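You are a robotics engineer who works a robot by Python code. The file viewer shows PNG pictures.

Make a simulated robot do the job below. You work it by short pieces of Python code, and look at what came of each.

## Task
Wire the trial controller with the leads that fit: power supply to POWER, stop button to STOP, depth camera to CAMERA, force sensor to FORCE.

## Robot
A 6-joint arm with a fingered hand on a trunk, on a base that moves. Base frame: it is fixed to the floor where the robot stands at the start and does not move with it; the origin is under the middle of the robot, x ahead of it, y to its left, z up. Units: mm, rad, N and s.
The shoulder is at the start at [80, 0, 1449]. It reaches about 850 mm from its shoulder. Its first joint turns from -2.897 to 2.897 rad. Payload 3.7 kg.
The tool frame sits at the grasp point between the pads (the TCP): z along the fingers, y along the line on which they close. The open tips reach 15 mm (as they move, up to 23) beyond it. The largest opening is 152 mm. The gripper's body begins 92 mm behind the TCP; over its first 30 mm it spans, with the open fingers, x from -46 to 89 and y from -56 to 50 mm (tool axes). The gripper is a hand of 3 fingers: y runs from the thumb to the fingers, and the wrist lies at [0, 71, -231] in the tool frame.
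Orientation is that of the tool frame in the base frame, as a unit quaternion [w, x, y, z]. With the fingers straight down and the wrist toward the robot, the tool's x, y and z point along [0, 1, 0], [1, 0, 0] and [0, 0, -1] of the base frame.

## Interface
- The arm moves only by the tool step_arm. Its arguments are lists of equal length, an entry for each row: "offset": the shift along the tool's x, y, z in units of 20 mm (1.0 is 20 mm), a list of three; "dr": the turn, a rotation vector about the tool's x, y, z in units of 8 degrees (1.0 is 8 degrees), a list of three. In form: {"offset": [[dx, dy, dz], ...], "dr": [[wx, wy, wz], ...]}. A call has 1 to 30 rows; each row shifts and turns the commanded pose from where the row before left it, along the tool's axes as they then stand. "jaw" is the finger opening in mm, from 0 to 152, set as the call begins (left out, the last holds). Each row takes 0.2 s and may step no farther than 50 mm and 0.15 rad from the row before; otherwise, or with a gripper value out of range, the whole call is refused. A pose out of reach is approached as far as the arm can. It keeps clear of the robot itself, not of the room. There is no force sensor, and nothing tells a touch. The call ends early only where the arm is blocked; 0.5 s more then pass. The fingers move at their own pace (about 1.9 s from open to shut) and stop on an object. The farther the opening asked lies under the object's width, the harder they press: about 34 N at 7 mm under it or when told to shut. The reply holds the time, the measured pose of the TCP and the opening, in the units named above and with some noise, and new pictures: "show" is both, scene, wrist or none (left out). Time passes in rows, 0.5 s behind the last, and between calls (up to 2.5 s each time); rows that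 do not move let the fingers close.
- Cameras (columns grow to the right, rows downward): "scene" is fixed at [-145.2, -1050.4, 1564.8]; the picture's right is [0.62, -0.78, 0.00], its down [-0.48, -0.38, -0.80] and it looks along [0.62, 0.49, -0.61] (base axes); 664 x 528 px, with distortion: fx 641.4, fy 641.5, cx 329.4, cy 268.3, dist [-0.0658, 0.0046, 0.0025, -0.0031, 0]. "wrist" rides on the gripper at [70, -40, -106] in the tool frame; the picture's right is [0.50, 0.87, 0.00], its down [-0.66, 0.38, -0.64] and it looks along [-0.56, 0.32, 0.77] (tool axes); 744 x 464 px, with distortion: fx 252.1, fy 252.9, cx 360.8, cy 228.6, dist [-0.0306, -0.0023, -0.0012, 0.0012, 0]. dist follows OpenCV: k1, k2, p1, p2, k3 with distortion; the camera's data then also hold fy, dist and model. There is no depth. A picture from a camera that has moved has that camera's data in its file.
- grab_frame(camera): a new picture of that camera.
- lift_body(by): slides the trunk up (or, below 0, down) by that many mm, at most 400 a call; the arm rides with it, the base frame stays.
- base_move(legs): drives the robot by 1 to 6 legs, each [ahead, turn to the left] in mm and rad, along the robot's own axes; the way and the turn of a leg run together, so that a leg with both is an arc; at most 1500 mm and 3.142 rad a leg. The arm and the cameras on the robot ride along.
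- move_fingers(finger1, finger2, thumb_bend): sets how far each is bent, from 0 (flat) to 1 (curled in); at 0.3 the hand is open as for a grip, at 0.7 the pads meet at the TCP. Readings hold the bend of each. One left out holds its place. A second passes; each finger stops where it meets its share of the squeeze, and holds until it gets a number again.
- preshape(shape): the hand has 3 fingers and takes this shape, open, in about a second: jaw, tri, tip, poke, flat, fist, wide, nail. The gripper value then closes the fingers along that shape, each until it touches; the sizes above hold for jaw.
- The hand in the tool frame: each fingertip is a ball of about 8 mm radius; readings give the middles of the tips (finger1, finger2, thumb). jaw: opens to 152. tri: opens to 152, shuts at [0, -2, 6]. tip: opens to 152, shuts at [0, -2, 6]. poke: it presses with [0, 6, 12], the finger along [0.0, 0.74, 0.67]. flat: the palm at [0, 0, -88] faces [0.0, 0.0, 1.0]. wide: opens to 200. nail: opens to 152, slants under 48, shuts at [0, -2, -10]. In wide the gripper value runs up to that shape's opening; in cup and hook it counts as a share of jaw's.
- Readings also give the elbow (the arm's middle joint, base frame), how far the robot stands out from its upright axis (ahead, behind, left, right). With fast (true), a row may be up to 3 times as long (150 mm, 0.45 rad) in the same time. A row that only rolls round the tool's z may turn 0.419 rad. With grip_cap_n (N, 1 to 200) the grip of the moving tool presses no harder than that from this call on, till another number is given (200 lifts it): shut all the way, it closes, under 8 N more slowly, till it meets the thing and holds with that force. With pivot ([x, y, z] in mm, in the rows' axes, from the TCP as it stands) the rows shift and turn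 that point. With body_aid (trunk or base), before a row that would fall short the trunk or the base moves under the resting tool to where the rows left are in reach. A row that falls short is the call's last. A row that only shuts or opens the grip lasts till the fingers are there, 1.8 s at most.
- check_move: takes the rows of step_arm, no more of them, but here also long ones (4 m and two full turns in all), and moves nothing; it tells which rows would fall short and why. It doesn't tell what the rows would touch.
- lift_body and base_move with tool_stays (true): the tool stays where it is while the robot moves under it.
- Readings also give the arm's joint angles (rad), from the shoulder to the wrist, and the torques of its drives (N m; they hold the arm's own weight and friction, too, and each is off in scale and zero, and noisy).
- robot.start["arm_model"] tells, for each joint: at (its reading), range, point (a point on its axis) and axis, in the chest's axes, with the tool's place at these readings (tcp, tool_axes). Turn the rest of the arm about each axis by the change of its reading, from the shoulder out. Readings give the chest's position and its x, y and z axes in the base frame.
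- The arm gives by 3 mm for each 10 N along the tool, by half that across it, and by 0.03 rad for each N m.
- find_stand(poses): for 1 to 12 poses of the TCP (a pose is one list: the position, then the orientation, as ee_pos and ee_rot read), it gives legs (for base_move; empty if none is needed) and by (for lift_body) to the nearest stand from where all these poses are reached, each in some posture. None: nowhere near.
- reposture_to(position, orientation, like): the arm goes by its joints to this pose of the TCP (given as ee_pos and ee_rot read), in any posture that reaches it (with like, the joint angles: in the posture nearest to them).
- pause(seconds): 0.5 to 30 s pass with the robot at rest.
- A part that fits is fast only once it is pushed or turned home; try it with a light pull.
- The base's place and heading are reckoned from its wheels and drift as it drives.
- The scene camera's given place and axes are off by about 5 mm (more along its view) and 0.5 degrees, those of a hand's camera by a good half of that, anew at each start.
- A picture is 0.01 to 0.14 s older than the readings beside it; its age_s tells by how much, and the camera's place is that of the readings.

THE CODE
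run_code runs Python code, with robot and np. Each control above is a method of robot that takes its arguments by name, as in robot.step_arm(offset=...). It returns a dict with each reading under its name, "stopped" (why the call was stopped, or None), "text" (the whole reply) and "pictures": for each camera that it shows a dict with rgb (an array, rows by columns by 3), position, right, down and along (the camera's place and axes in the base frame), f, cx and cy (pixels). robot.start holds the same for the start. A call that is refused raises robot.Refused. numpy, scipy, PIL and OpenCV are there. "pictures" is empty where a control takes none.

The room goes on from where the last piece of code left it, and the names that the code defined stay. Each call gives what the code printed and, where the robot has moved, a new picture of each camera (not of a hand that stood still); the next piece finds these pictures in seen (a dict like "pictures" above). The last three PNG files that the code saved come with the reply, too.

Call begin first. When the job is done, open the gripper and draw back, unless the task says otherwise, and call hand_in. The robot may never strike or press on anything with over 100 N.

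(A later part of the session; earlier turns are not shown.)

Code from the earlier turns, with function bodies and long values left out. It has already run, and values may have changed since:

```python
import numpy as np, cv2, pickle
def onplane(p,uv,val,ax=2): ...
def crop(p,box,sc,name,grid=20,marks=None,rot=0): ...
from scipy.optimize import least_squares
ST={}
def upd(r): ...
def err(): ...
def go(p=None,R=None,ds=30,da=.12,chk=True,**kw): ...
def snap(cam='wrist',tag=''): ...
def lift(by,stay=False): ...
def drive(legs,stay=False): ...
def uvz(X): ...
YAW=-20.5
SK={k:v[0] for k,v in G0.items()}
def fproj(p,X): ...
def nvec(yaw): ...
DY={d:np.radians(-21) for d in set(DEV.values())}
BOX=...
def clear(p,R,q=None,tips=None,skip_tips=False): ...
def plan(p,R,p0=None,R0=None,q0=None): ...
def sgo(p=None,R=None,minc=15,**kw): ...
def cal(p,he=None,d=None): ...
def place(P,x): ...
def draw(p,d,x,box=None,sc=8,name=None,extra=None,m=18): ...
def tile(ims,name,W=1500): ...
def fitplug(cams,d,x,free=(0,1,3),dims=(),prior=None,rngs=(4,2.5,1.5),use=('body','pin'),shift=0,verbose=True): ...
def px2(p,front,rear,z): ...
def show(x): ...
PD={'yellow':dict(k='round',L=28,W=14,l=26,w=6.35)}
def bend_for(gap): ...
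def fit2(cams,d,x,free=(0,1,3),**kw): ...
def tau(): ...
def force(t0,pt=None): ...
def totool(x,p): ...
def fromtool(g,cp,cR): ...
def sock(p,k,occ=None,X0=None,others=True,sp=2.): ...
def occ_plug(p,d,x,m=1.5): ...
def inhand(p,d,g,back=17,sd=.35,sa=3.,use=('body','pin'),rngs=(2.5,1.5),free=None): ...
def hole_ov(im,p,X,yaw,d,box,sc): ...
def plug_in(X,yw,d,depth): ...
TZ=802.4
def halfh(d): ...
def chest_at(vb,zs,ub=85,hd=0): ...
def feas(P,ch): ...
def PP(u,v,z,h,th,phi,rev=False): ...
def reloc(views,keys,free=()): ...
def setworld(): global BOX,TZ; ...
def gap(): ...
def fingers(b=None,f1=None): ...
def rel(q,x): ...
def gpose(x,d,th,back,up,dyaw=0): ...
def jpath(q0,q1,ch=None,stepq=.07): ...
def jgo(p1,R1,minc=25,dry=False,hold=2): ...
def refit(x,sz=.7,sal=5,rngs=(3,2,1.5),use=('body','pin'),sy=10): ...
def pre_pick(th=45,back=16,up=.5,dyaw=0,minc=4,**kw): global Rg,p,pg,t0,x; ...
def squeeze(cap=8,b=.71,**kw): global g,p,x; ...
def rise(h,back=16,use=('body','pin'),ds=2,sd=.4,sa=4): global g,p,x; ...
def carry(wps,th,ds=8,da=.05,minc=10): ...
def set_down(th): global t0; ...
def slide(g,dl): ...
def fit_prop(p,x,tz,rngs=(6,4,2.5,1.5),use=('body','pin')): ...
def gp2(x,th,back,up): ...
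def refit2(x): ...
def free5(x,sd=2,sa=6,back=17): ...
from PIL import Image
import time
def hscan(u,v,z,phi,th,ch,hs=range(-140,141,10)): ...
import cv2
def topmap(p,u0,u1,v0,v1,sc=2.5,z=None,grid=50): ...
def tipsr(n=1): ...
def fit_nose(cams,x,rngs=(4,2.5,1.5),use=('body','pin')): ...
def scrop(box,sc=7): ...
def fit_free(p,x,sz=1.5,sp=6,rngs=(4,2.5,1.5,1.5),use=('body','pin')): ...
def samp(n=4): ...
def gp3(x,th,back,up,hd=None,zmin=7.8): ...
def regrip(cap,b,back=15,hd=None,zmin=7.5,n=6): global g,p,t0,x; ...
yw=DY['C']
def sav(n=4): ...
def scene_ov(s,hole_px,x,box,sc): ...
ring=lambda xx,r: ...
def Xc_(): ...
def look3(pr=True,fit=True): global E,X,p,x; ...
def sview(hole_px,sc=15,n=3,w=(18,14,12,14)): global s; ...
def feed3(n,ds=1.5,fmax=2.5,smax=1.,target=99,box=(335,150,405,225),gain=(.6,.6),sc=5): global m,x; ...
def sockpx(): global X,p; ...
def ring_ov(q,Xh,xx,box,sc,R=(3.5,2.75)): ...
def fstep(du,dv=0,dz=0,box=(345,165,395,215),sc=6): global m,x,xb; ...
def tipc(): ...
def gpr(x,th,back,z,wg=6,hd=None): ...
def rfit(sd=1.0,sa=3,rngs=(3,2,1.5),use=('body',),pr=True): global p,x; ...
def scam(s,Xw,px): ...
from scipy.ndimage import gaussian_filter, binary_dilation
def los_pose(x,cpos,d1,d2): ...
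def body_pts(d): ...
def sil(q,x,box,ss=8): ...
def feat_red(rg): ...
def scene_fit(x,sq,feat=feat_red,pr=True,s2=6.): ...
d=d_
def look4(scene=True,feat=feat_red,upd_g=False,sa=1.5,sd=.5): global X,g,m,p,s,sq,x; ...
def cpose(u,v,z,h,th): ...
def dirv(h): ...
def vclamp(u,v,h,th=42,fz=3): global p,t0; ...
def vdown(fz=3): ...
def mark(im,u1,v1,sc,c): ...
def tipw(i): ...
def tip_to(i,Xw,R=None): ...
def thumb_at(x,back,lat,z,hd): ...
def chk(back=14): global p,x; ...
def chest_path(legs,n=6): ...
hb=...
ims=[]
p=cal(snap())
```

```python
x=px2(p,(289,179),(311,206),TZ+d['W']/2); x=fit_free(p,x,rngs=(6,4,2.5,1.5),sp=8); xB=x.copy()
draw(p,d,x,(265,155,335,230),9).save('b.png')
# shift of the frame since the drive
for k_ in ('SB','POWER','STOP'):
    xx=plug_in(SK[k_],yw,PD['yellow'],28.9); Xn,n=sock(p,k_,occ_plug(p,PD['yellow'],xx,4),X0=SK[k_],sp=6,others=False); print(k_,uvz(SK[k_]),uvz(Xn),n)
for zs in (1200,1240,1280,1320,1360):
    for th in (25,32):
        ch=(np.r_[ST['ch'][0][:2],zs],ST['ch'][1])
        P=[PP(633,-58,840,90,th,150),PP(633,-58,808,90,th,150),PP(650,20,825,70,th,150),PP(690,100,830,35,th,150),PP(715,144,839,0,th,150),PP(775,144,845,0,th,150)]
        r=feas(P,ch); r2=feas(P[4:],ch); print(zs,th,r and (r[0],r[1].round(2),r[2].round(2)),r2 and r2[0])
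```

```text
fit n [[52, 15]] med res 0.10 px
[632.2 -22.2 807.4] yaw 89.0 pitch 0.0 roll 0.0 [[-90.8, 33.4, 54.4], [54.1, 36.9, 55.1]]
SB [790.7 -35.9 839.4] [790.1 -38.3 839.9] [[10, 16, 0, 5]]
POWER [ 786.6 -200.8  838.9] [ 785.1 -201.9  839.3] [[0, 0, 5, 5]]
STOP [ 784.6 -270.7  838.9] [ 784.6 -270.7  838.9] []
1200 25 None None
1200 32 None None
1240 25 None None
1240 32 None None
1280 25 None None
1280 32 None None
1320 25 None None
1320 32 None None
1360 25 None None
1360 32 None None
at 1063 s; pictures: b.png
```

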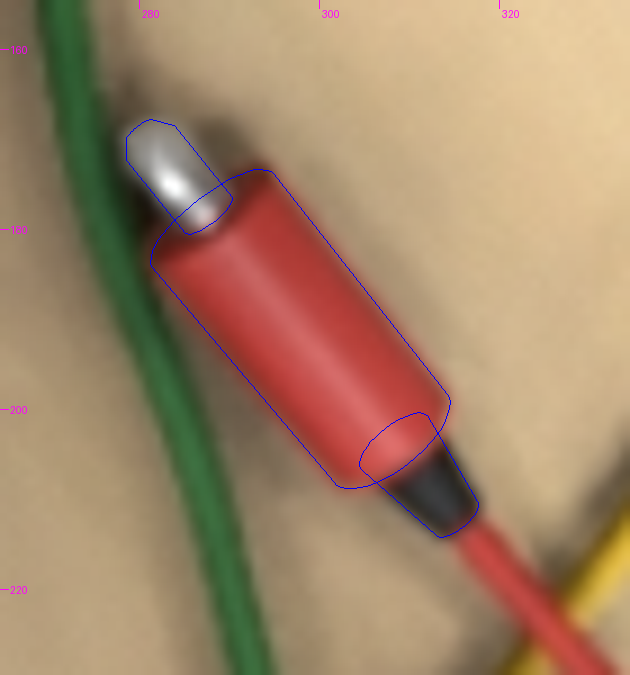

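```python
for (u,v,z) in ((633,-58,808),(690,100,815),(775,144,845)):
    print(u,v)
    for zs in (1200,1260,1320,1380):
        ch=(np.r_[ST['ch'][0][:2],zs],ST['ch'][1])
        print(zs,'D32',hscan(u,v,z,150,32,ch,range(-40,111,10)),' F30',hscan(u,v,z,270,30,ch,range(-40,111,10)),' F45',hscan(u,v,z,270,45,ch,range(-40,111,10)),' G45',hscan(u,v,z,30,45,ch,range(-40,111,10)))
```

```text
633 -58
1200 D32 .... . +### ##### ##  F30 #### . #### ####+ ..  F45 #### . #### ####+ ..  G45 #### # +... ..... ..
1260 D32 ...+ # #### ##### #+  F30 #### . #### ##### +.  F45 #### . #### ####. ..  G45 #### # #+.. ..... ..
1320 D32 .+## # #### ##### #.  F30 #### . #### ####. ..  F45 #### + #### ###.. ..  G45 #### # ###+ ++#.. ..
1380 D32 #### # #### ##### +.  F30 #### . #### ###.. ..  F45 #### . #### #.... ..  G45 #### # #### #.... ..
690 100
1200 D32 .... . +### ##### ##  F30 #### # +.## ##### #.  F45 #### # #+## ##### ..  G45 #### # ###+ ..... ..
1260 D32 .+++ # #### ##### ##  F30 #### # #.## ##### ..  F45 #### # #### ####. ..  G45 #### # #### #+#.. ..
1320 D32 ..## # #### ##### ##  F30 #### # #+## ####. ..  F45 .### # #### ###.. ..  G45 #### # #### ##... ..
1380 D32 .... # #### ##### #.  F30 .### # #### ##... ..  F45 ..## # #### #.... ..  G45 #### # #### ..... ..
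775 144
1200 D32 .... # #### ##### #.  F30 #### # #.## ###.. ..  F45 .### # #.## ###.. ..  G45 #### # #### #.... ..
1260 D32 .... . #### ##### ..  F30 .### # #.## ##... ..  F45 .### # #+## ##... ..  G45 #### # #### ..... ..
1320 D32 .... . ..## ###.. ..  F30 ..## # #.## #.... ..  F45 ...# # #### #.... ..  G45 #### # ###. ..... ..
1380 D32 .... . .... ..... ..  F30 .... . ###. ..... ..  F45 .... . #.#. ..... ..  G45 ...# # .... ..... ..
at 1063 s; pictures: none, as the robot has not moved
```

```python
PHI=150
for vb,ub in ((-52,76.6),(0,85),(45,85)):
  for zs in (1160,1200,1240,1280,1320):
    out=[]
    for th in (32,36,40):
        ch=chest_at(vb,zs,ub,-1)
        P=[PP(633,-58,840,90,th,150),PP(633,-58,808,90,th,150),PP(650,20,825,70,th,150),PP(690,100,830,35,th,150),PP(715,144,839,-1,th,150),PP(775,144,845,-1,th,150)]
        r=feas(P,ch); r2=feas(P[4:],ch); out.append((r and float(r[0]),r2 and float(r2[0])))
    print(vb,zs,out)
for th in (32,36,40): print(th,clear(*PP(633,-58,TZ+30,90,th,150)),clear(*PP(765,144,TZ+38,0,th,150)))
PHI=30
```

```text
-52 1160 [(None, None), (None, None), (None, None)]
-52 1200 [(None, None), (None, None), (0.03, 0.03)]
-52 1240 [(None, None), (0.1, 0.1), (0.12, 0.12)]
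-52 1280 [(None, None), (None, None), (None, None)]
-52 1320 [(None, None), (None, None), (None, None)]
0 1160 [(None, None), (None, None), (None, None)]
0 1200 [(None, None), (None, None), (0.0, 0.0)]
0 1240 [(0.03, 0.03), (0.06, 0.06), (0.1, 0.1)]
0 1280 [(0.13, 0.13), (0.16, 0.16), (0.2, 0.2)]
0 1320 [(None, None), (0.17, 0.27), (0.14, 0.31)]
45 1160 [(None, None), (None, None), (None, None)]
45 1200 [(None, None), (None, None), (0.02, 0.02)]
45 1240 [(0.03, 0.03), (0.07, 0.07), (0.11, 0.11)]
45 1280 [(0.14, 0.14), (0.12, 0.17), (0.11, 0.21)]
45 1320 [(0.09, 0.25), (0.06, 0.29), (0.03, 0.33)]
32 3.5812499768703674 5.1533915070672265
36 1.5850720901703426 9.585072090170343
40 -0.3140822695945644 7.685917730405436
at 1063 s; pictures: none, as the robot has not moved
```

```python
PHI=30
go(ST['cp']+[0,0,70],ds=15); fingers(.5,.5); print(uvz(ST['cp']),ST['q'].round(2))
hb=np.degrees(np.arctan2(ST['ch'][1][1,0],ST['ch'][1][0,0]))-YAW; print(hb)
drive([[-150,0],[0,np.radians(25.)],[172,0],[0,np.radians(-25)]]); print(ST['r']['stopped'],uvz(ST['ch'][0]),np.degrees(np.arctan2(ST['ch'][1][1,0],ST['ch'][1][0,0]))-YAW,uvz(ST['cp']))
```

```text
Traceback (most recent call last):
  File "code192", line 2, in <module>
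    go(ST['cp']+[0,0,70],ds=15); fingers(.5,.5); print(uvz(ST['cp']),ST['q'].round(2))
    ~~^^^^^^^^^^^^^^^^^^^^^^^^^
RuntimeError: no ik at 6/7
at 1063 s; pictures: none, as the robot has not moved
```

```python
fingers(.5,.5); lift(70); print(uvz(ST['cp']),ST['q'].round(2))
hb=np.degrees(np.arctan2(ST['ch'][1][1,0],ST['ch'][1][0,0]))-YAW; print(hb)
drive([[-150,0],[0,np.radians(25.)],[172,0],[0,np.radians(-25)]]); print(ST['r']['stopped'],uvz(ST['ch'][0]),np.degrees(np.arctan2(ST['ch'][1][1,0],ST['ch'][1][0,0]))-YAW,uvz(ST['cp']))
```

```text
[620.  -39.6 966.3] [ 0.13  0.18  0.    2.    0.66 -1.82  0.95]
-0.5449154941726704
None [  81.4   20.  1363.5] -1.702505621301821 [624.5  20.  967. ]
at 1070 s; pictures: scene, wrist
```

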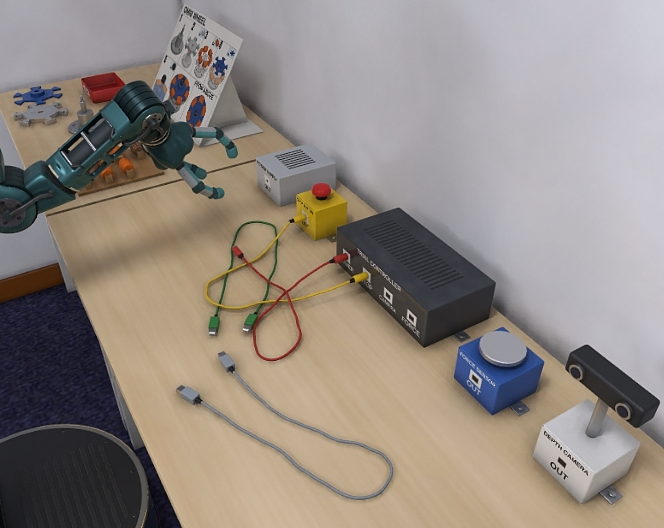

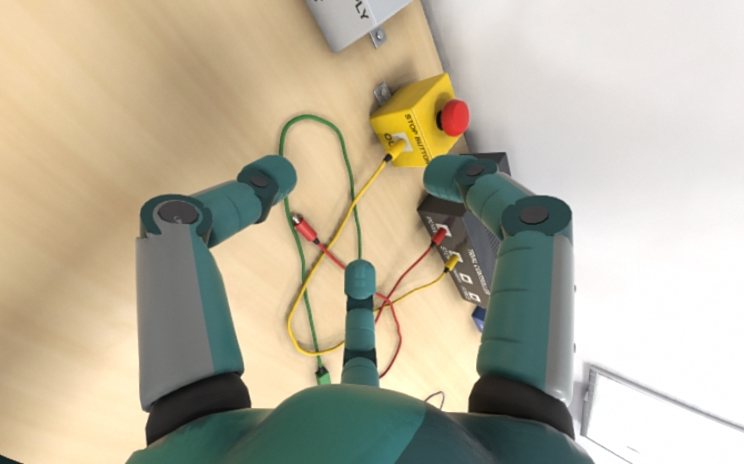

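```python
PHI=150; th=36
fingers(.62,.45)
pt,Rt=PP(660,80,TZ+150,0,th,150); print(plan(pt,Rt))
try: sgo(pt,Rt,ds=20,minc=25)
except RuntimeError as e: print(e); jgo(pt,Rt)
print(ST['q'].round(2)); fingers(.66,0.)
lift(1292-ST['ch'][0][2]); print(ST['ch'][0],uvz(tipc()))
pt,Rt=PP(715,144,TZ+45,-1,th,150); print(plan(pt,Rt)); sgo(pt,Rt,ds=10,minc=10,hold=3)
p=cal(snap()); k='PS'; yw=DY[k] if k in DY else DY['C']; print(DY)
X,n=sock(p,k,None,X0=SK[k],sp=6); print(uvz(X),n,fproj(p,X[None]))
s=sav(4); hp=fproj(s,X[None])[0]; print(hp)
cx,cy=fproj(p,X[None])[0].astype(int); bx=(cx-50,cy-50,cx+50,cy+50)
tile([hole_ov(crop(p,bx,6,None),p,X,yw,d,bx,6),crop(s,(250,168,290,208),15,None)],'b.png')
```

```text
None
unsafe None
jgo [ 0.13  0.17  0.    2.01  0.67 -1.82  0.95] [-0.34  0.42  0.    1.68 -0.7  -1.98 -0.87] up 0 clear 127
[-0.34  0.42  0.    1.67 -0.7  -1.98 -0.87]
[  82.5   -9.  1293.2] [661.5  80.1 879.7]
(np.float64(0.03999453995062874), np.float64(36.66635675358998), array([-0.436,  0.624,  0.   ,  1.179, -0.647, -1.813, -0.587]))
{'SB': np.float64(-0.37987749736909865), 'DC': np.float64(-0.3780873109150116), 'FS': np.float64(-0.3780873109150116), 'C': np.float64(-0.3780873109150116), 'PS': np.float64(-0.3780873109150116)}
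[789.1 140.3 841.4] [[23, 19, 18, 19]] [[357.035 228.668]]
[270.895 176.34 ]
at 1084 s; pictures: scene, wrist, b.png
```

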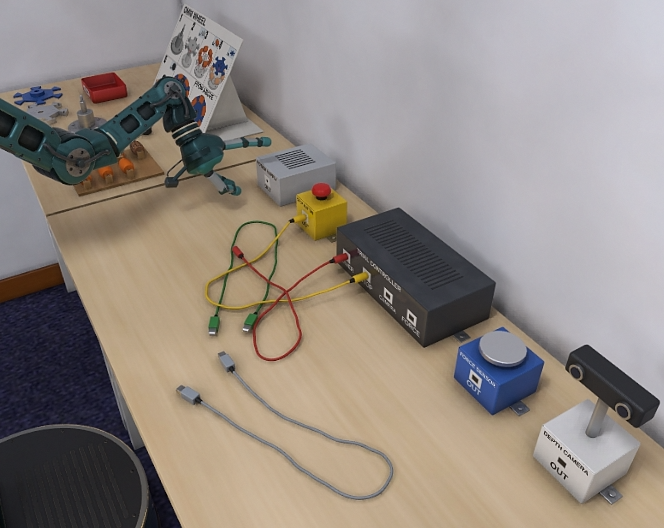

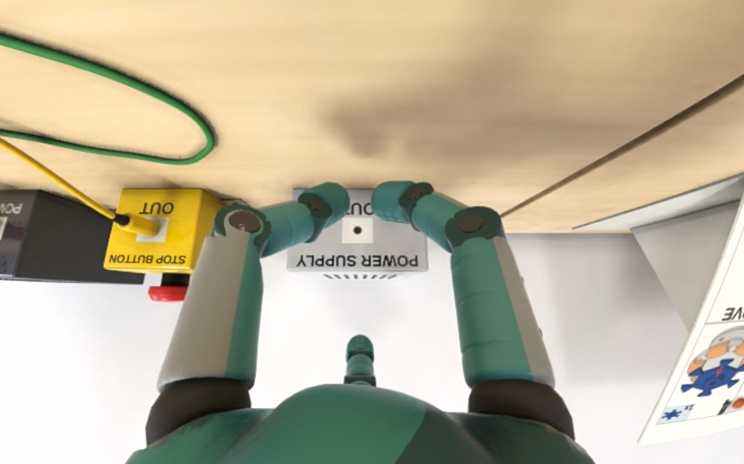

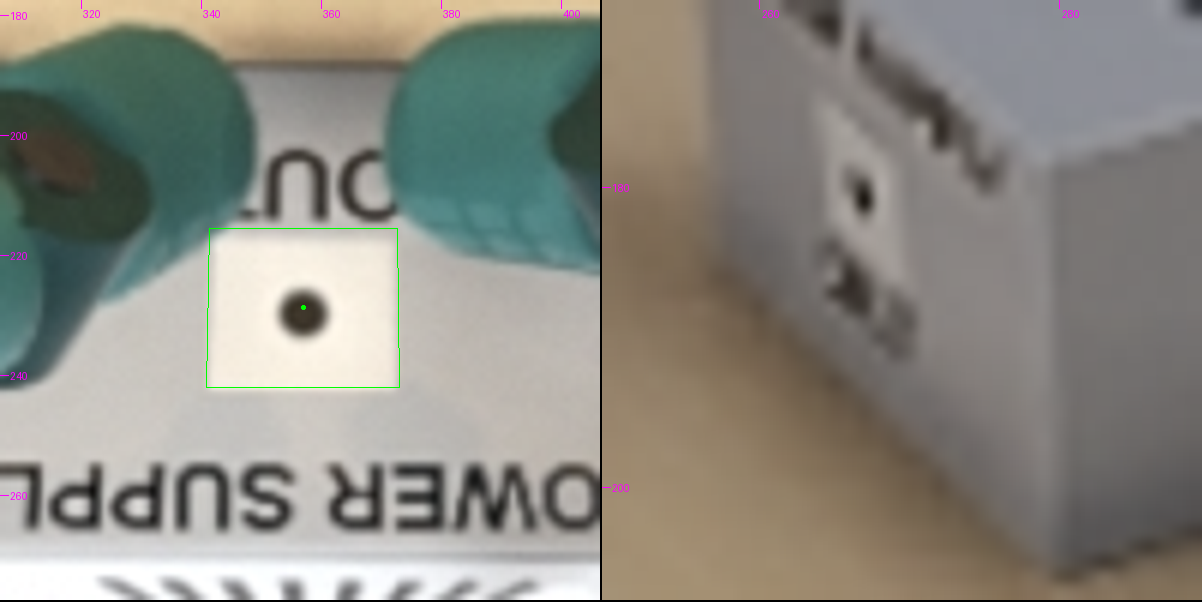

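```python
from scipy.ndimage import map_coordinates
def dark_centroid(img,c,r):
    g_=img.astype(float).mean(2); c=np.array(c,float)
    for it in range(3):
        x0,y0=int(round(c[0])),int(round(c[1])); R=int(r+3); sub=g_[y0-R:y0+R+1,x0-R:x0+R+1]; Y,Xx=np.mgrid[y0-R:y0+R+1,x0-R:x0+R+1]; rr=np.hypot(Xx-c[0],Y-c[1])
        bg=np.median(sub[(rr>r)&(rr<r+1.5)]); w=np.clip(bg*.92-sub,0,None)*(rr<=r); c=np.array([(w*Xx).sum(),(w*Y).sum()])/w.sum()
    return c
def occ_mask(q,xx=None,grow=3):
    rg=q['rgb'].astype(float); I=rg.sum(2)/3+15
    M=((rg[...,1]-rg[...,0])/I>.13)&((rg[...,2]-rg[...,0])/I>.05)&((rg[...,2]-rg[...,1])/I<.12)
    M|=((rg[...,0]-rg[...,1])/I>.35)|((rg[...,1]-rg[...,2])/I>.4)
    if xx is not None:
        P=np.r_[body_pts(d),[[d['l'],a*d['w']/2,b*d.get('h',d['w'])/2] for a in(-1,1) for b in(-1,1)],[[-d['L']-10,a*4,b*4] for a in(-1,1) for b in(-1,1)]]
        h=cv2.convexHull(fproj(q,place(P,xx)).astype(np.float32))[:,0]; K_=np.zeros(M.shape,np.uint8); cv2.fillConvexPoly(K_,np.round(h).astype(np.int32),1); M|=K_>0
    return binary_dilation(M,iterations=grow)
class Face:
    def __init__(s_,q,X,yw,ar,br,res=.55,xx=None):
        a=np.arange(ar[0],ar[1],res); b=np.arange(br[0],br[1],res); A,Bb=np.meshgrid(a,b); s_.sh=A.shape; s_.res=res
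        s_.P=A.reshape(-1,1)*np.cross([0,0,1],nvec(yw))+Bb.reshape(-1,1)*np.array([0,0,1.]); s_.T,s_.M=s_.get(q,X,occ_mask(q,xx))
    def get(s_,q,X,O,M=None):
        uv=fproj(q,X+s_.P); L=np.log(q['rgb'].astype(float).mean(2)+12) if 'L' not in q else q['L']; q['L']=L
        I=map_coordinates(L,[uv[:,1],uv[:,0]],order=1).reshape(s_.sh)
        if M is None: M=~(map_coordinates(O.astype(float),[uv[:,1],uv[:,0]],order=0,cval=1).reshape(s_.sh)>.5)
        return I,M
    def hp(s_,I,M,s1):
        m=M.astype(float); return gaussian_filter(I*m,s1)/(gaussian_filter(m,s1)+1e-6)-gaussian_filter(I*m,s1+4)/(gaussian_filter(m,s1+4)+1e-6)
    def fit(s_,q,X0,xx=None,sp=4,sigs=(4,2,1)):
        O=occ_mask(q,xx); X=np.array(X0,float)
        for s1 in sigs:
            _,M=s_.get(q,X,O); M=M&s_.M; T=s_.hp(s_.T,M,s1)[M]; T/=T.std()
            def r(a):
                I=s_.hp(s_.get(q,a,O,M)[0],M,s1)[M]; return np.r_[(I/I.std()-T)*.15,(a-X0)/sp]
            o=least_squares(r,X,diff_step=None,jac=lambda a:np.array([(r(a+e*.15)-r(a-e*.15))/.3 for e in np.eye(3)]).T,loss='soft_l1',f_scale=.1,max_nfev=12); X=o.x
        return X,round(1-np.mean((o.fun[:-3]/.15)**2)/2,3)
def on_face(q,px,X,yw):
    a=onplane(q,px,700.); b=onplane(q,px,900.); n=nvec(yw); return a+(b-a)*((X-a)@n)/((b-a)@n)
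def ray_of(q,px):
    f=lambda a:fproj(q,(q['position']+100*(q['along']+a[0]*q['right']+a[1]*q['down']))[None])[0]-px
    a=least_squares(f,[0,0]).x; v=q['along']+a[0]*q['right']+a[1]*q['down']; return v/np.linalg.norm(v)
def on_face(q,px,X,yw):
    v=ray_of(q,px); n=nvec(yw); return q['position']+v*((X-q['position'])@n)/(v@n)
hc=dark_centroid(p['rgb'],(357.1,229.6),6.5); X=on_face(p,hc,X,yw); HP=tuple(dark_centroid(s['rgb'],(266.8,180.4),2.6)); print(hc,uvz(X),HP)
FC={'PS':Face(p,X,yw,(-50,50),(-24,27))}; XPS=X.copy(); pPS=p
go(ST['cp']+nvec(yw)*30+[0,0,-4],ds=5,hold=3); p=cal(snap()); t_=time.time()
X2,c2=FC['PS'].fit(p,X); print(uvz(X2),c2,time.time()-t_,fproj(p,X2[None]),dark_centroid(p['rgb'],fproj(p,X2[None])[0],7.5))
tile([Image.fromarray(np.clip(np.exp(FC['PS'].T)*FC['PS'].M,0,255).astype(np.uint8)[::-1,::-1]).resize((728,372)).convert('RGB')],'b.png')
```

```text
[357.072 229.814] [789.1 140.3 842.3] (np.float64(266.9212604582063), np.float64(180.53952615528974))
[789.8 140.9 841.4] 0.972 1.7299323081970215 [[357.457 224.199]] [357.482 224.142]
at 1087 s; pictures: scene, wrist, b.png
```

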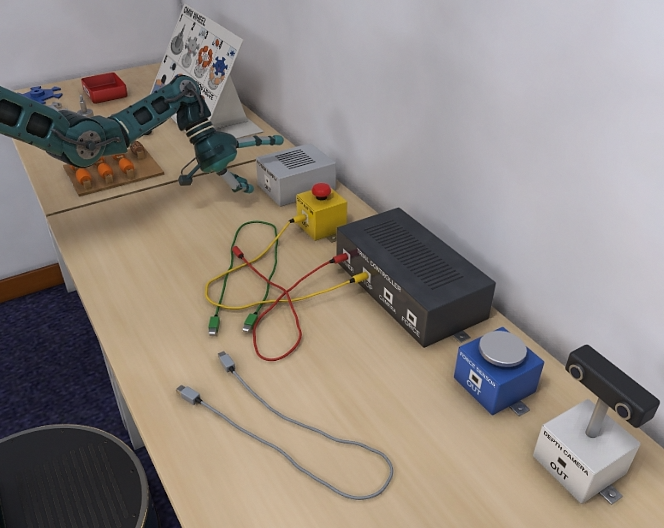

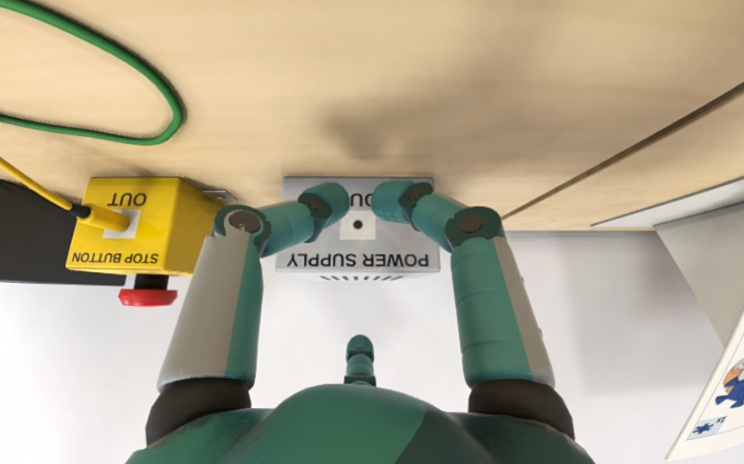

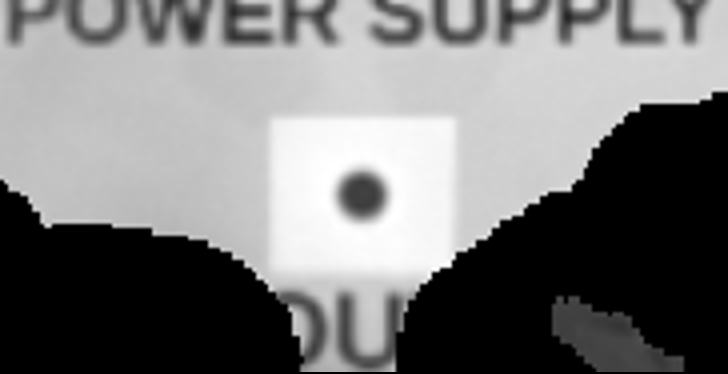

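```python
FC['PS']=Face(pPS,XPS,yw,(-52,52),(-12,32)); XPS=(XPS+X2)/2
dsh=XPS-SK['PS']; dsh[2]=0; print(uvz(SK['PS']+dsh)-uvz(SK['PS']))
for k_ in SK: SK[k_]=SK[k_]+dsh
BOX=[(b[0]-5.5,b[1]-5.5,b[2]-3.4,b[3]-3.4,b[4]) for b in BOX]
x=xB.copy(); x[:3]+=dsh*.7; th=34
sgo(*PP(680,110,TZ+75,10,th,150),ds=12,minc=10); fingers(bend_for(20))
sgo(*PP(640,20,TZ+75,55,th,150),ds=15,minc=10)
pg,Rg=gpr(x,th,d['L']+8,TZ+8.5,wg=10); sgo(pg+[0,0,60],Rg,ds=15,minc=10); sgo(pg+[0,0,30],Rg,ds=8,minc=5,hold=3)
p=cal(snap()); print(ST['q'].round(2))
x,_,_,E=fit2([p],d,x); print(show(x),rel(p,x))
DBOX=(315,130,405,240)
tile([draw(p,d,x,DBOX,6),scrop((190,210,330,340),5)],'b.png')
```

```text
[-5.4 -3.4  0. ]
[ 0.37  0.45  0.    1.47  0.37 -1.43 -2.77]
  fit n [[52, 0]] med res 0.16 px
[632.  -24.6 807.4] yaw 88.8 pitch 0.0 roll 0.0 [[-38.0, 22.1, 30.1], [-38.5, -16.0, 29.7]]
at 1096 s; pictures: scene, wrist, b.png
```

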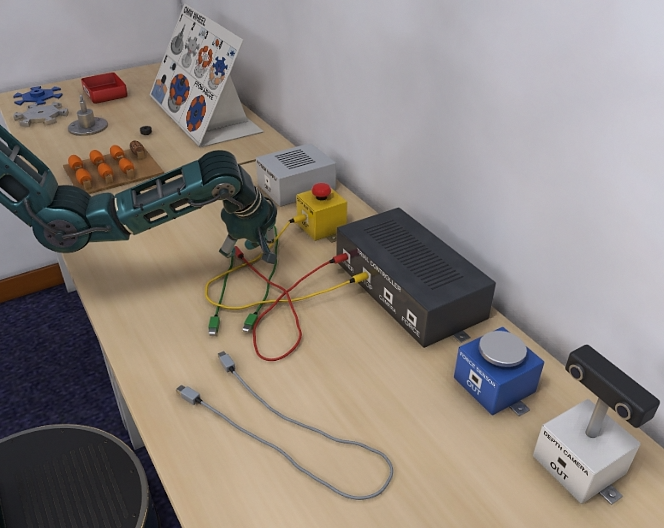

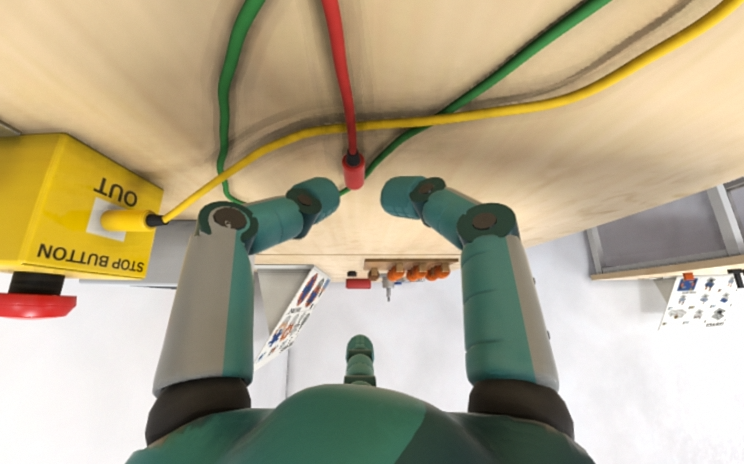

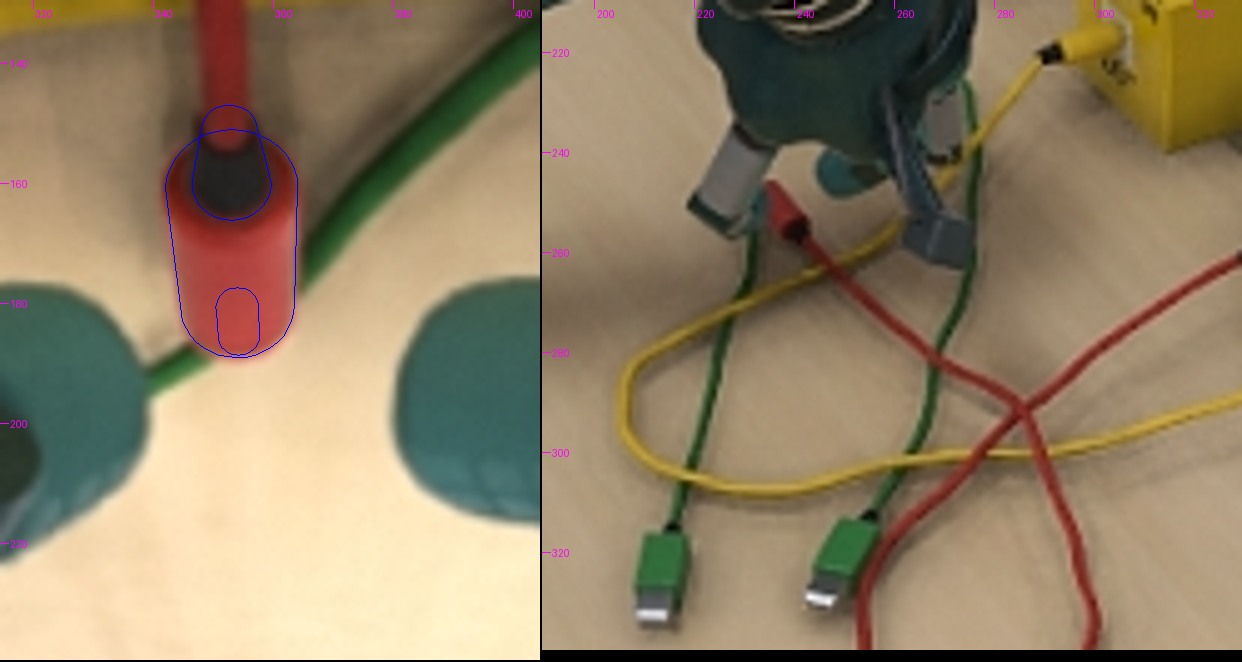

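```python
fingers(bend_for(12))
pg,Rg=gpr(x,th,d['L']+8.5,TZ+8.5,wg=11); go(pg+[0,0,12],Rg,ds=4,hold=2); t0=tau(); p=cal(snap())
x=refit(x,sz=.3,sal=2,use=('body',),sy=2); ims=[draw(p,d,x,DBOX,4)]
pg,Rg=gpr(x,th,d['L']+8.5,TZ+8.5,wg=11)
for dz in (5,2.5,1,-.3):
    go(pg+[0,0,dz],Rg,ds=2,hold=2); F=force(t0); print(dz,F,round(tipc()[2]-TZ,1),err()[0].round(1),gap())
    if F[2]>2.5: break
p=cal(snap()); x=refit(x,sz=1,sal=.7,use=('body',),sy=2); ims+=[draw(p,d,x,DBOX,4),crop(p,DBOX,4,None)]
tile(ims,'b.png')
```

```text
[632.7 -25.2 807.6] yaw 88.5 pitch 0.0 roll 0.0 [55] tips [[-36.8, 16.3, 12.9], [-36.1, -14.9, 13.3]]
5 [-0.1  0.1  0.6] 12.8 [-1.   0.5  0.5] 15.3
2.5 [-0.4 -0.6  1.3] 10.3 [-0.8 -0.3 -0.5] 15.3
1 [-0.3 -0.2  4.9] 8.5 [-0.7 -0.8  0.9] 14.7
[631.9 -25.7 806.5] yaw 88.4 pitch 0.0 roll 0.0 [55] tips [[-36.9, 14.8, 3.0], [-36.1, -15.8, 2.9]]
at 1102 s; pictures: scene, wrist, b.png
```

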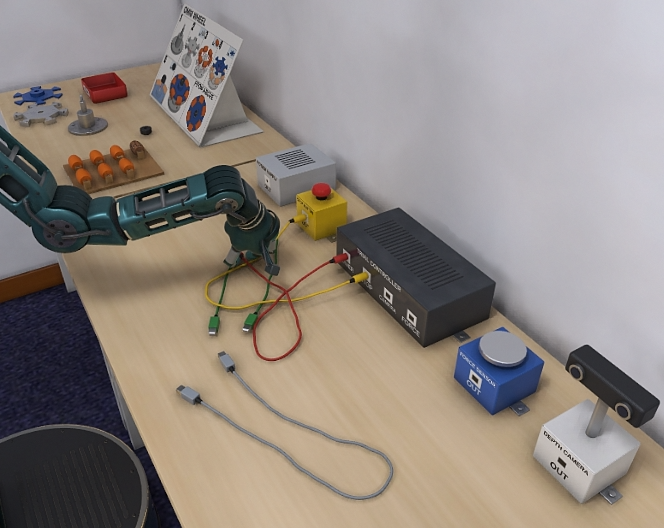

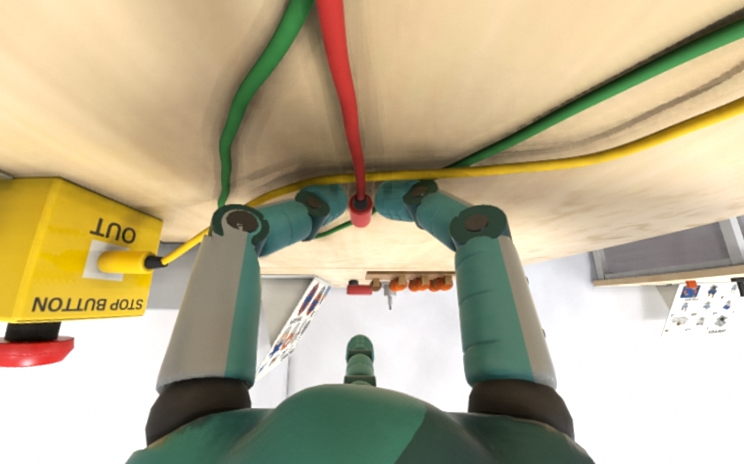

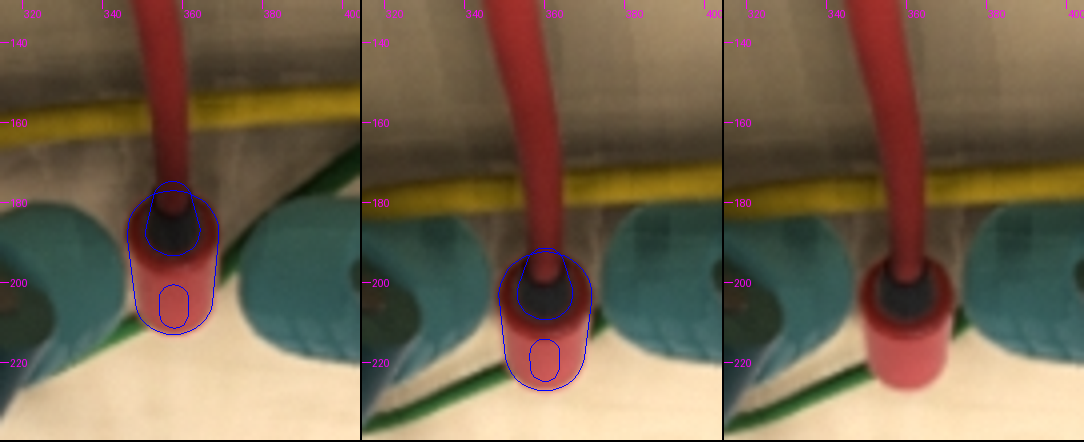

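```python
go(ST['cp']+[0,0,2],ds=2); fingers(bend_for(7.5)); print(tipsr(),gap())
pg,Rg=gpr(x,th,d['L']+8,TZ+8.5,wg=gap()); 
for dz in (2,1,0,-1):
    go(pg+[0,0,dz],Rg,ds=2,hold=2,grip_cap_n=12); F=force(t0); print(dz,F,round(tipc()[2]-TZ,1),gap())
    if F[2]>3: break
p=cal(snap()); x=refit(x,sz=1,sal=.7,use=('body',),sy=2); ims=[draw(p,d,x,DBOX,4)]
fingers(.74); samp(2); print(force(t0)); p=cal(snap()); x=refit(x,sz=1,sal=1.5,use=('body',),sy=3); ims.append(draw(p,d,x,DBOX,4)); g=totool(x,p)
go(ST['cp']+[0,0,8],ds=2,hold=2); p=cal(snap()); x,E=inhand(p,d,g,back=35,sd=.5,sa=5,use=('body',),rngs=(5,3,1.5)); print(show(x),rel(p,x),tipsr(),gap()); ims.append(draw(p,d,x,DBOX,4))
tile(ims,'b.png')
```

```text
([(14.3, 0.8, 6.3), (116.1, -0.5, -12.9), (13.8, -0.3, 6.1)], [0.67, 0.0, 0.67]) 8.9
2 [-1.  -1.   2.6] 10.5 8.9
1 [-0.3  0.2  3.5] 9.5 8.9
[632.2 -25.6 807.4] yaw 85.7 pitch 0.0 roll 0.0 [30] tips [[-35.2, 11.5, 3.1], [-34.3, -13.4, 3.1]]
1107.3 [(8.3, -0.5, 4.3), (11.1, -0.5, 6.0)] 0.9
1107.8 [(8.3, -0.5, 4.3), (11.1, -0.5, 6.0)] 0.9
[-1.  -0.8  2.5]
[632.  -25.4 808.1] yaw 85.7 pitch 0.0 roll 0.0 [15] tips [[-34.8, 5.5, 4.9], [-33.4, -11.3, 3.3]]
[632.4 -25.5 815.3] yaw 85.2 pitch -1.3 roll 0.0 [[-34.9, 5.5, 5.0], [-33.4, -11.3, 3.3]] ([(8.3, -0.5, 4.3), (116.1, -0.5, -12.9), (11.1, -0.5, 6.0)], [0.71, 0.0, 0.69]) 0.9
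at 1110 s; pictures: scene, wrist, b.png
```

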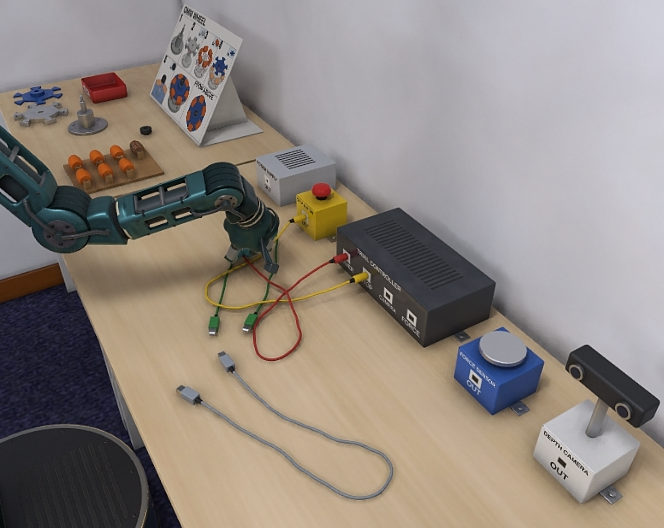

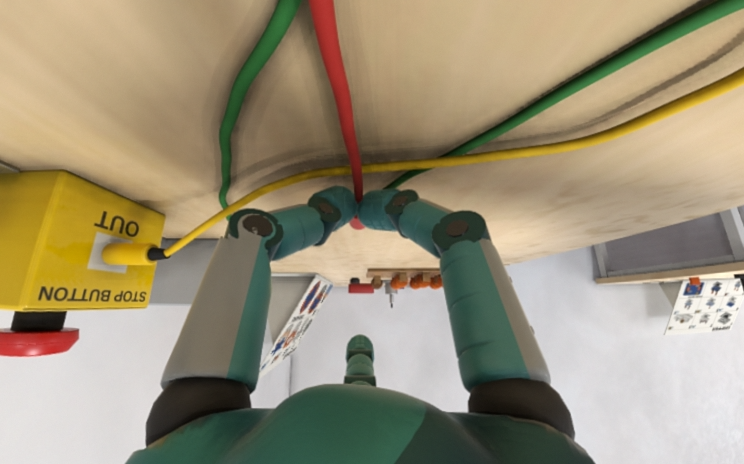

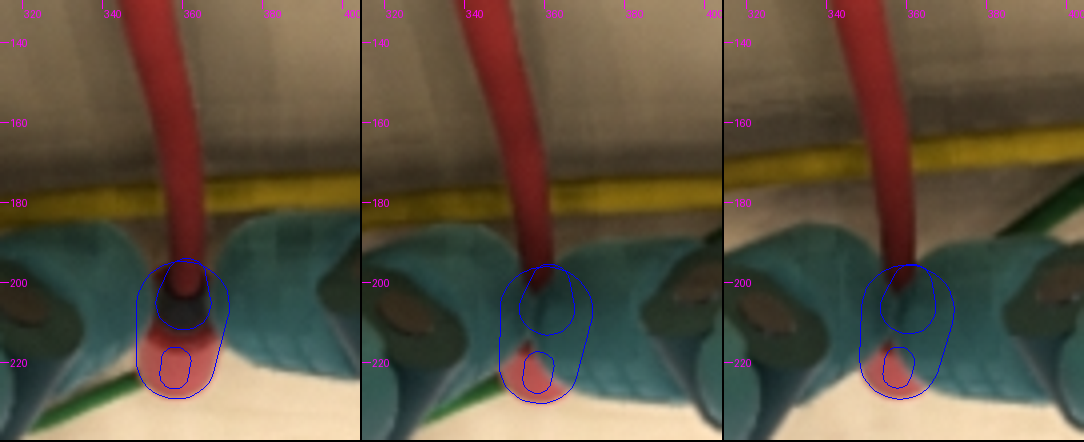

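```python
g=totool(x,p)
vy=[uvz(onplane(p,q_,TZ+4)) for q_ in ((340,170),(380,166))]; print(np.round(vy,1))
go(ST['cp']+[0,0,7],ds=2,hold=1); print(gap())
go(ST['cp']-nvec(x[3])*32,ds=3,hold=2); print(gap()); p=cal(snap()); ims=[crop(p,(300,150,420,260),4,None)]; t0=tau()
go(ST['cp']+[0,0,-7],ds=2,hold=2); print(force(t0),gap(),tipc()[2]-TZ); p=cal(snap()); ims.append(crop(p,(300,150,420,260),4,None))
tile(ims+[scrop((210,230,290,290),7)],'b.png')
```

```text
[[639.5 -75.  804.9]
 [619.4 -78.2 804.9]]
0.9
0.9
[-0.7 -0.5  1.4] 0.9 19.33338440140801
at 1116 s; pictures: scene, wrist, b.png
```

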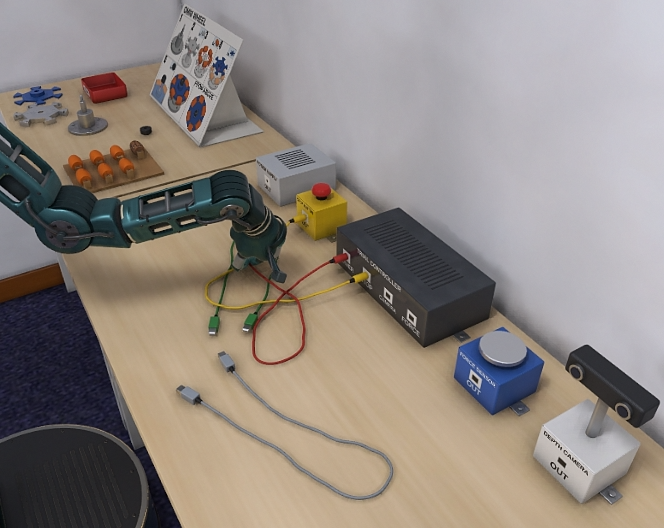

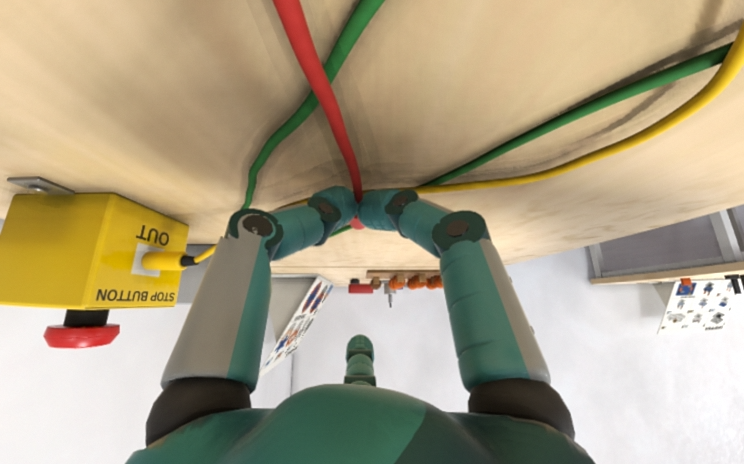

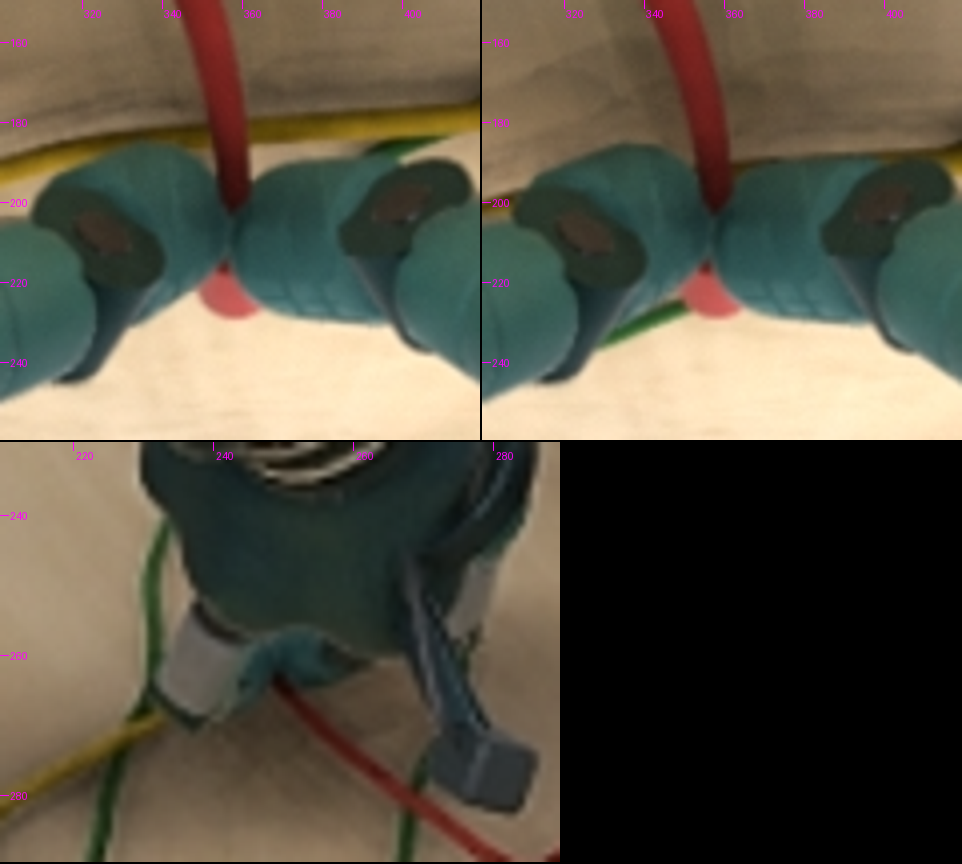

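```python
go(ST['cp']+[0,0,-3.5],ds=1.5,hold=2,grip_cap_n=200); print(force(t0),gap(),tipc()[2]-TZ)
xg=fromtool(g,ST['cp'],ST['cR']); print(show(xg))
fingers(bend_for(13)); upd(robot.pause(seconds=.5)); p=cal(snap()); print(tipsr(),gap(),tipc()[2]-TZ)
x=xg.copy(); x[2]=TZ+7; x[4]=np.radians(-10)
def pr(a,b): return np.r_[(place(np.array([[0,0,-halfh(d)]]),a)[0,2]-TZ)/.7,(a[:3]-xg[:3])@nvec(xg[3])/1.5]
x,_,_,E=fitplug([p],d,x,free=(0,1,2,3,4),prior=pr,rngs=(6,4,2.5,1.5),use=('body',)); print(show(x),rel(p,x))
tile([draw(p,d,x,(315,160,405,250),6),crop(p,(315,160,405,250),6,None)],'b.png')
```

```text
[ 0.1  0.  -0.3] 0.5 15.731665649776346
[629.4 -57.3 811.8] yaw 85.2 pitch -1.3 roll 0.0
([(18.5, 0.5, 7.2), (116.1, -0.5, -12.9), (17.7, -0.3, 5.9)], [0.65, 0.0, 0.65]) 15.8 12.530683009218365
  fit n [[46]] med res 0.61 px
[633.7 -57.  807.9] yaw 72.0 pitch -9.6 roll 0.0 [[-41.5, 9.8, -2.0], [-33.3, -20.9, 0.6]]
at 1119 s; pictures: scene, wrist, b.png
```

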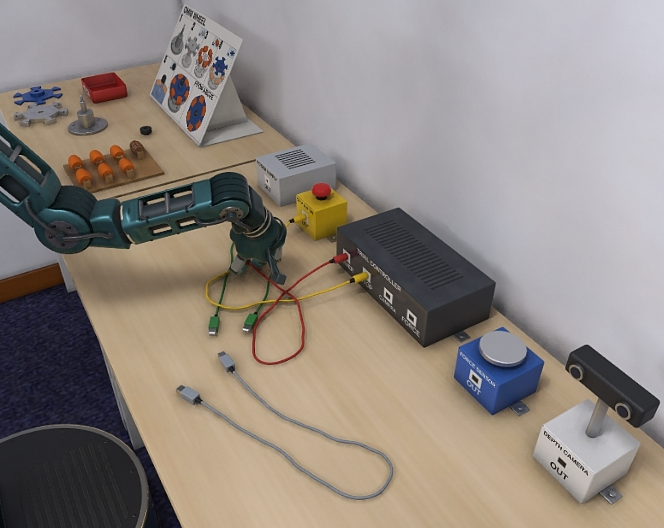

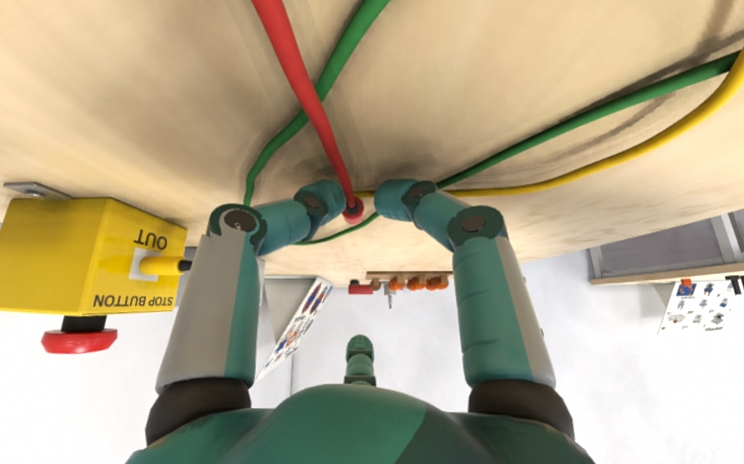

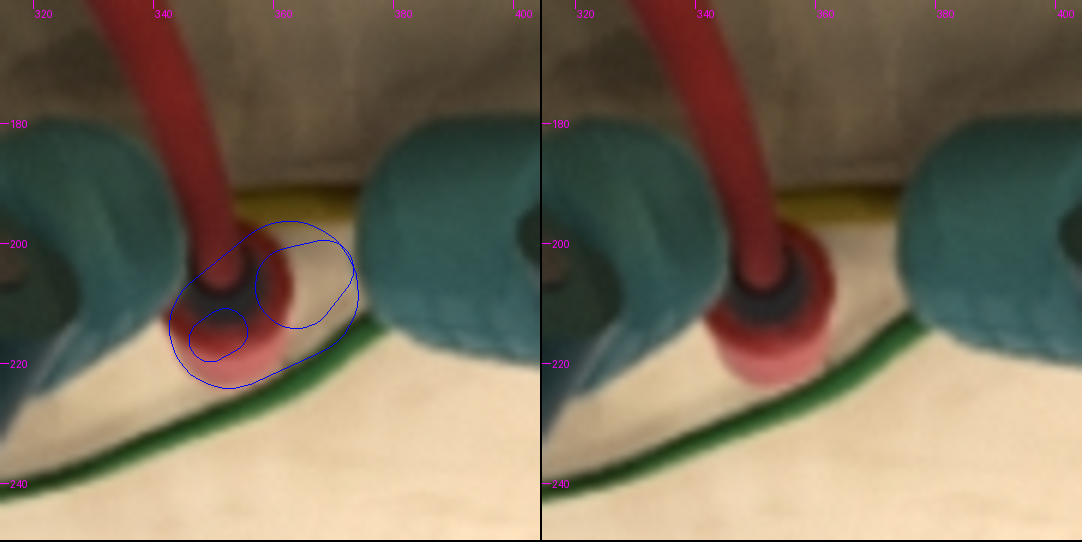

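```python
def fit_D(x,ref,sal=1.5,rngs=(4,2.5,1.5)):
    def pr(a,b): return np.r_[(place(np.array([[0,0,-halfh(d)]]),a)[0,2]-TZ)/1.,(a[:3]-ref[:3])@nvec(ref[3])/sal]
    x,_,_,E=fitplug([p],d,x,free=(0,1,2,3,4),prior=pr,rngs=rngs,use=('body',)); print(show(x),rel(p,x)); return x
x=xg.copy(); x[2]=TZ+7; x[4]=np.radians(-11); x[3]=np.radians(YAW+88); x[:3]+=dirv(0)*4.5
x=fit_D(x,xg); ims=[draw(p,d,x,(315,160,405,250),5)]
th=25; c=place(np.array([[-35.5,0,0.]]),x)[0]
pg,Rg=gpr(x,th,35.5,c[2]+1,wg=gap()); print(plan(pg,Rg))
go(pg,Rg,ds=2,da=.04,hold=2); t0=tau(); p=cal(snap()); x=fit_D(x,xg); ims+=[draw(p,d,x,(315,160,405,250),5),crop(p,(315,160,405,250),5,None)]
tile(ims,'b.png')
```

```text
fit n [[40]] med res 0.14 px
[632.9 -57.  808.2] yaw 88.6 pitch -9.2 roll 0.0 [[-37.0, 20.4, -1.3], [-37.8, -11.4, -0.2]]
(np.float64(0.15636813816504347), np.float64(3.8949744511951394), array([ 0.349,  0.451,  0.   ,  1.432,  0.232, -1.338, -2.828]))
  fit n [[55]] med res 0.07 px
[632.8 -57.4 808.6] yaw 87.7 pitch -9.3 roll 0.0 [[-34.0, 15.0, 0.0], [-34.7, -16.1, 0.9]]
at 1121 s; pictures: scene, wrist, b.png
```

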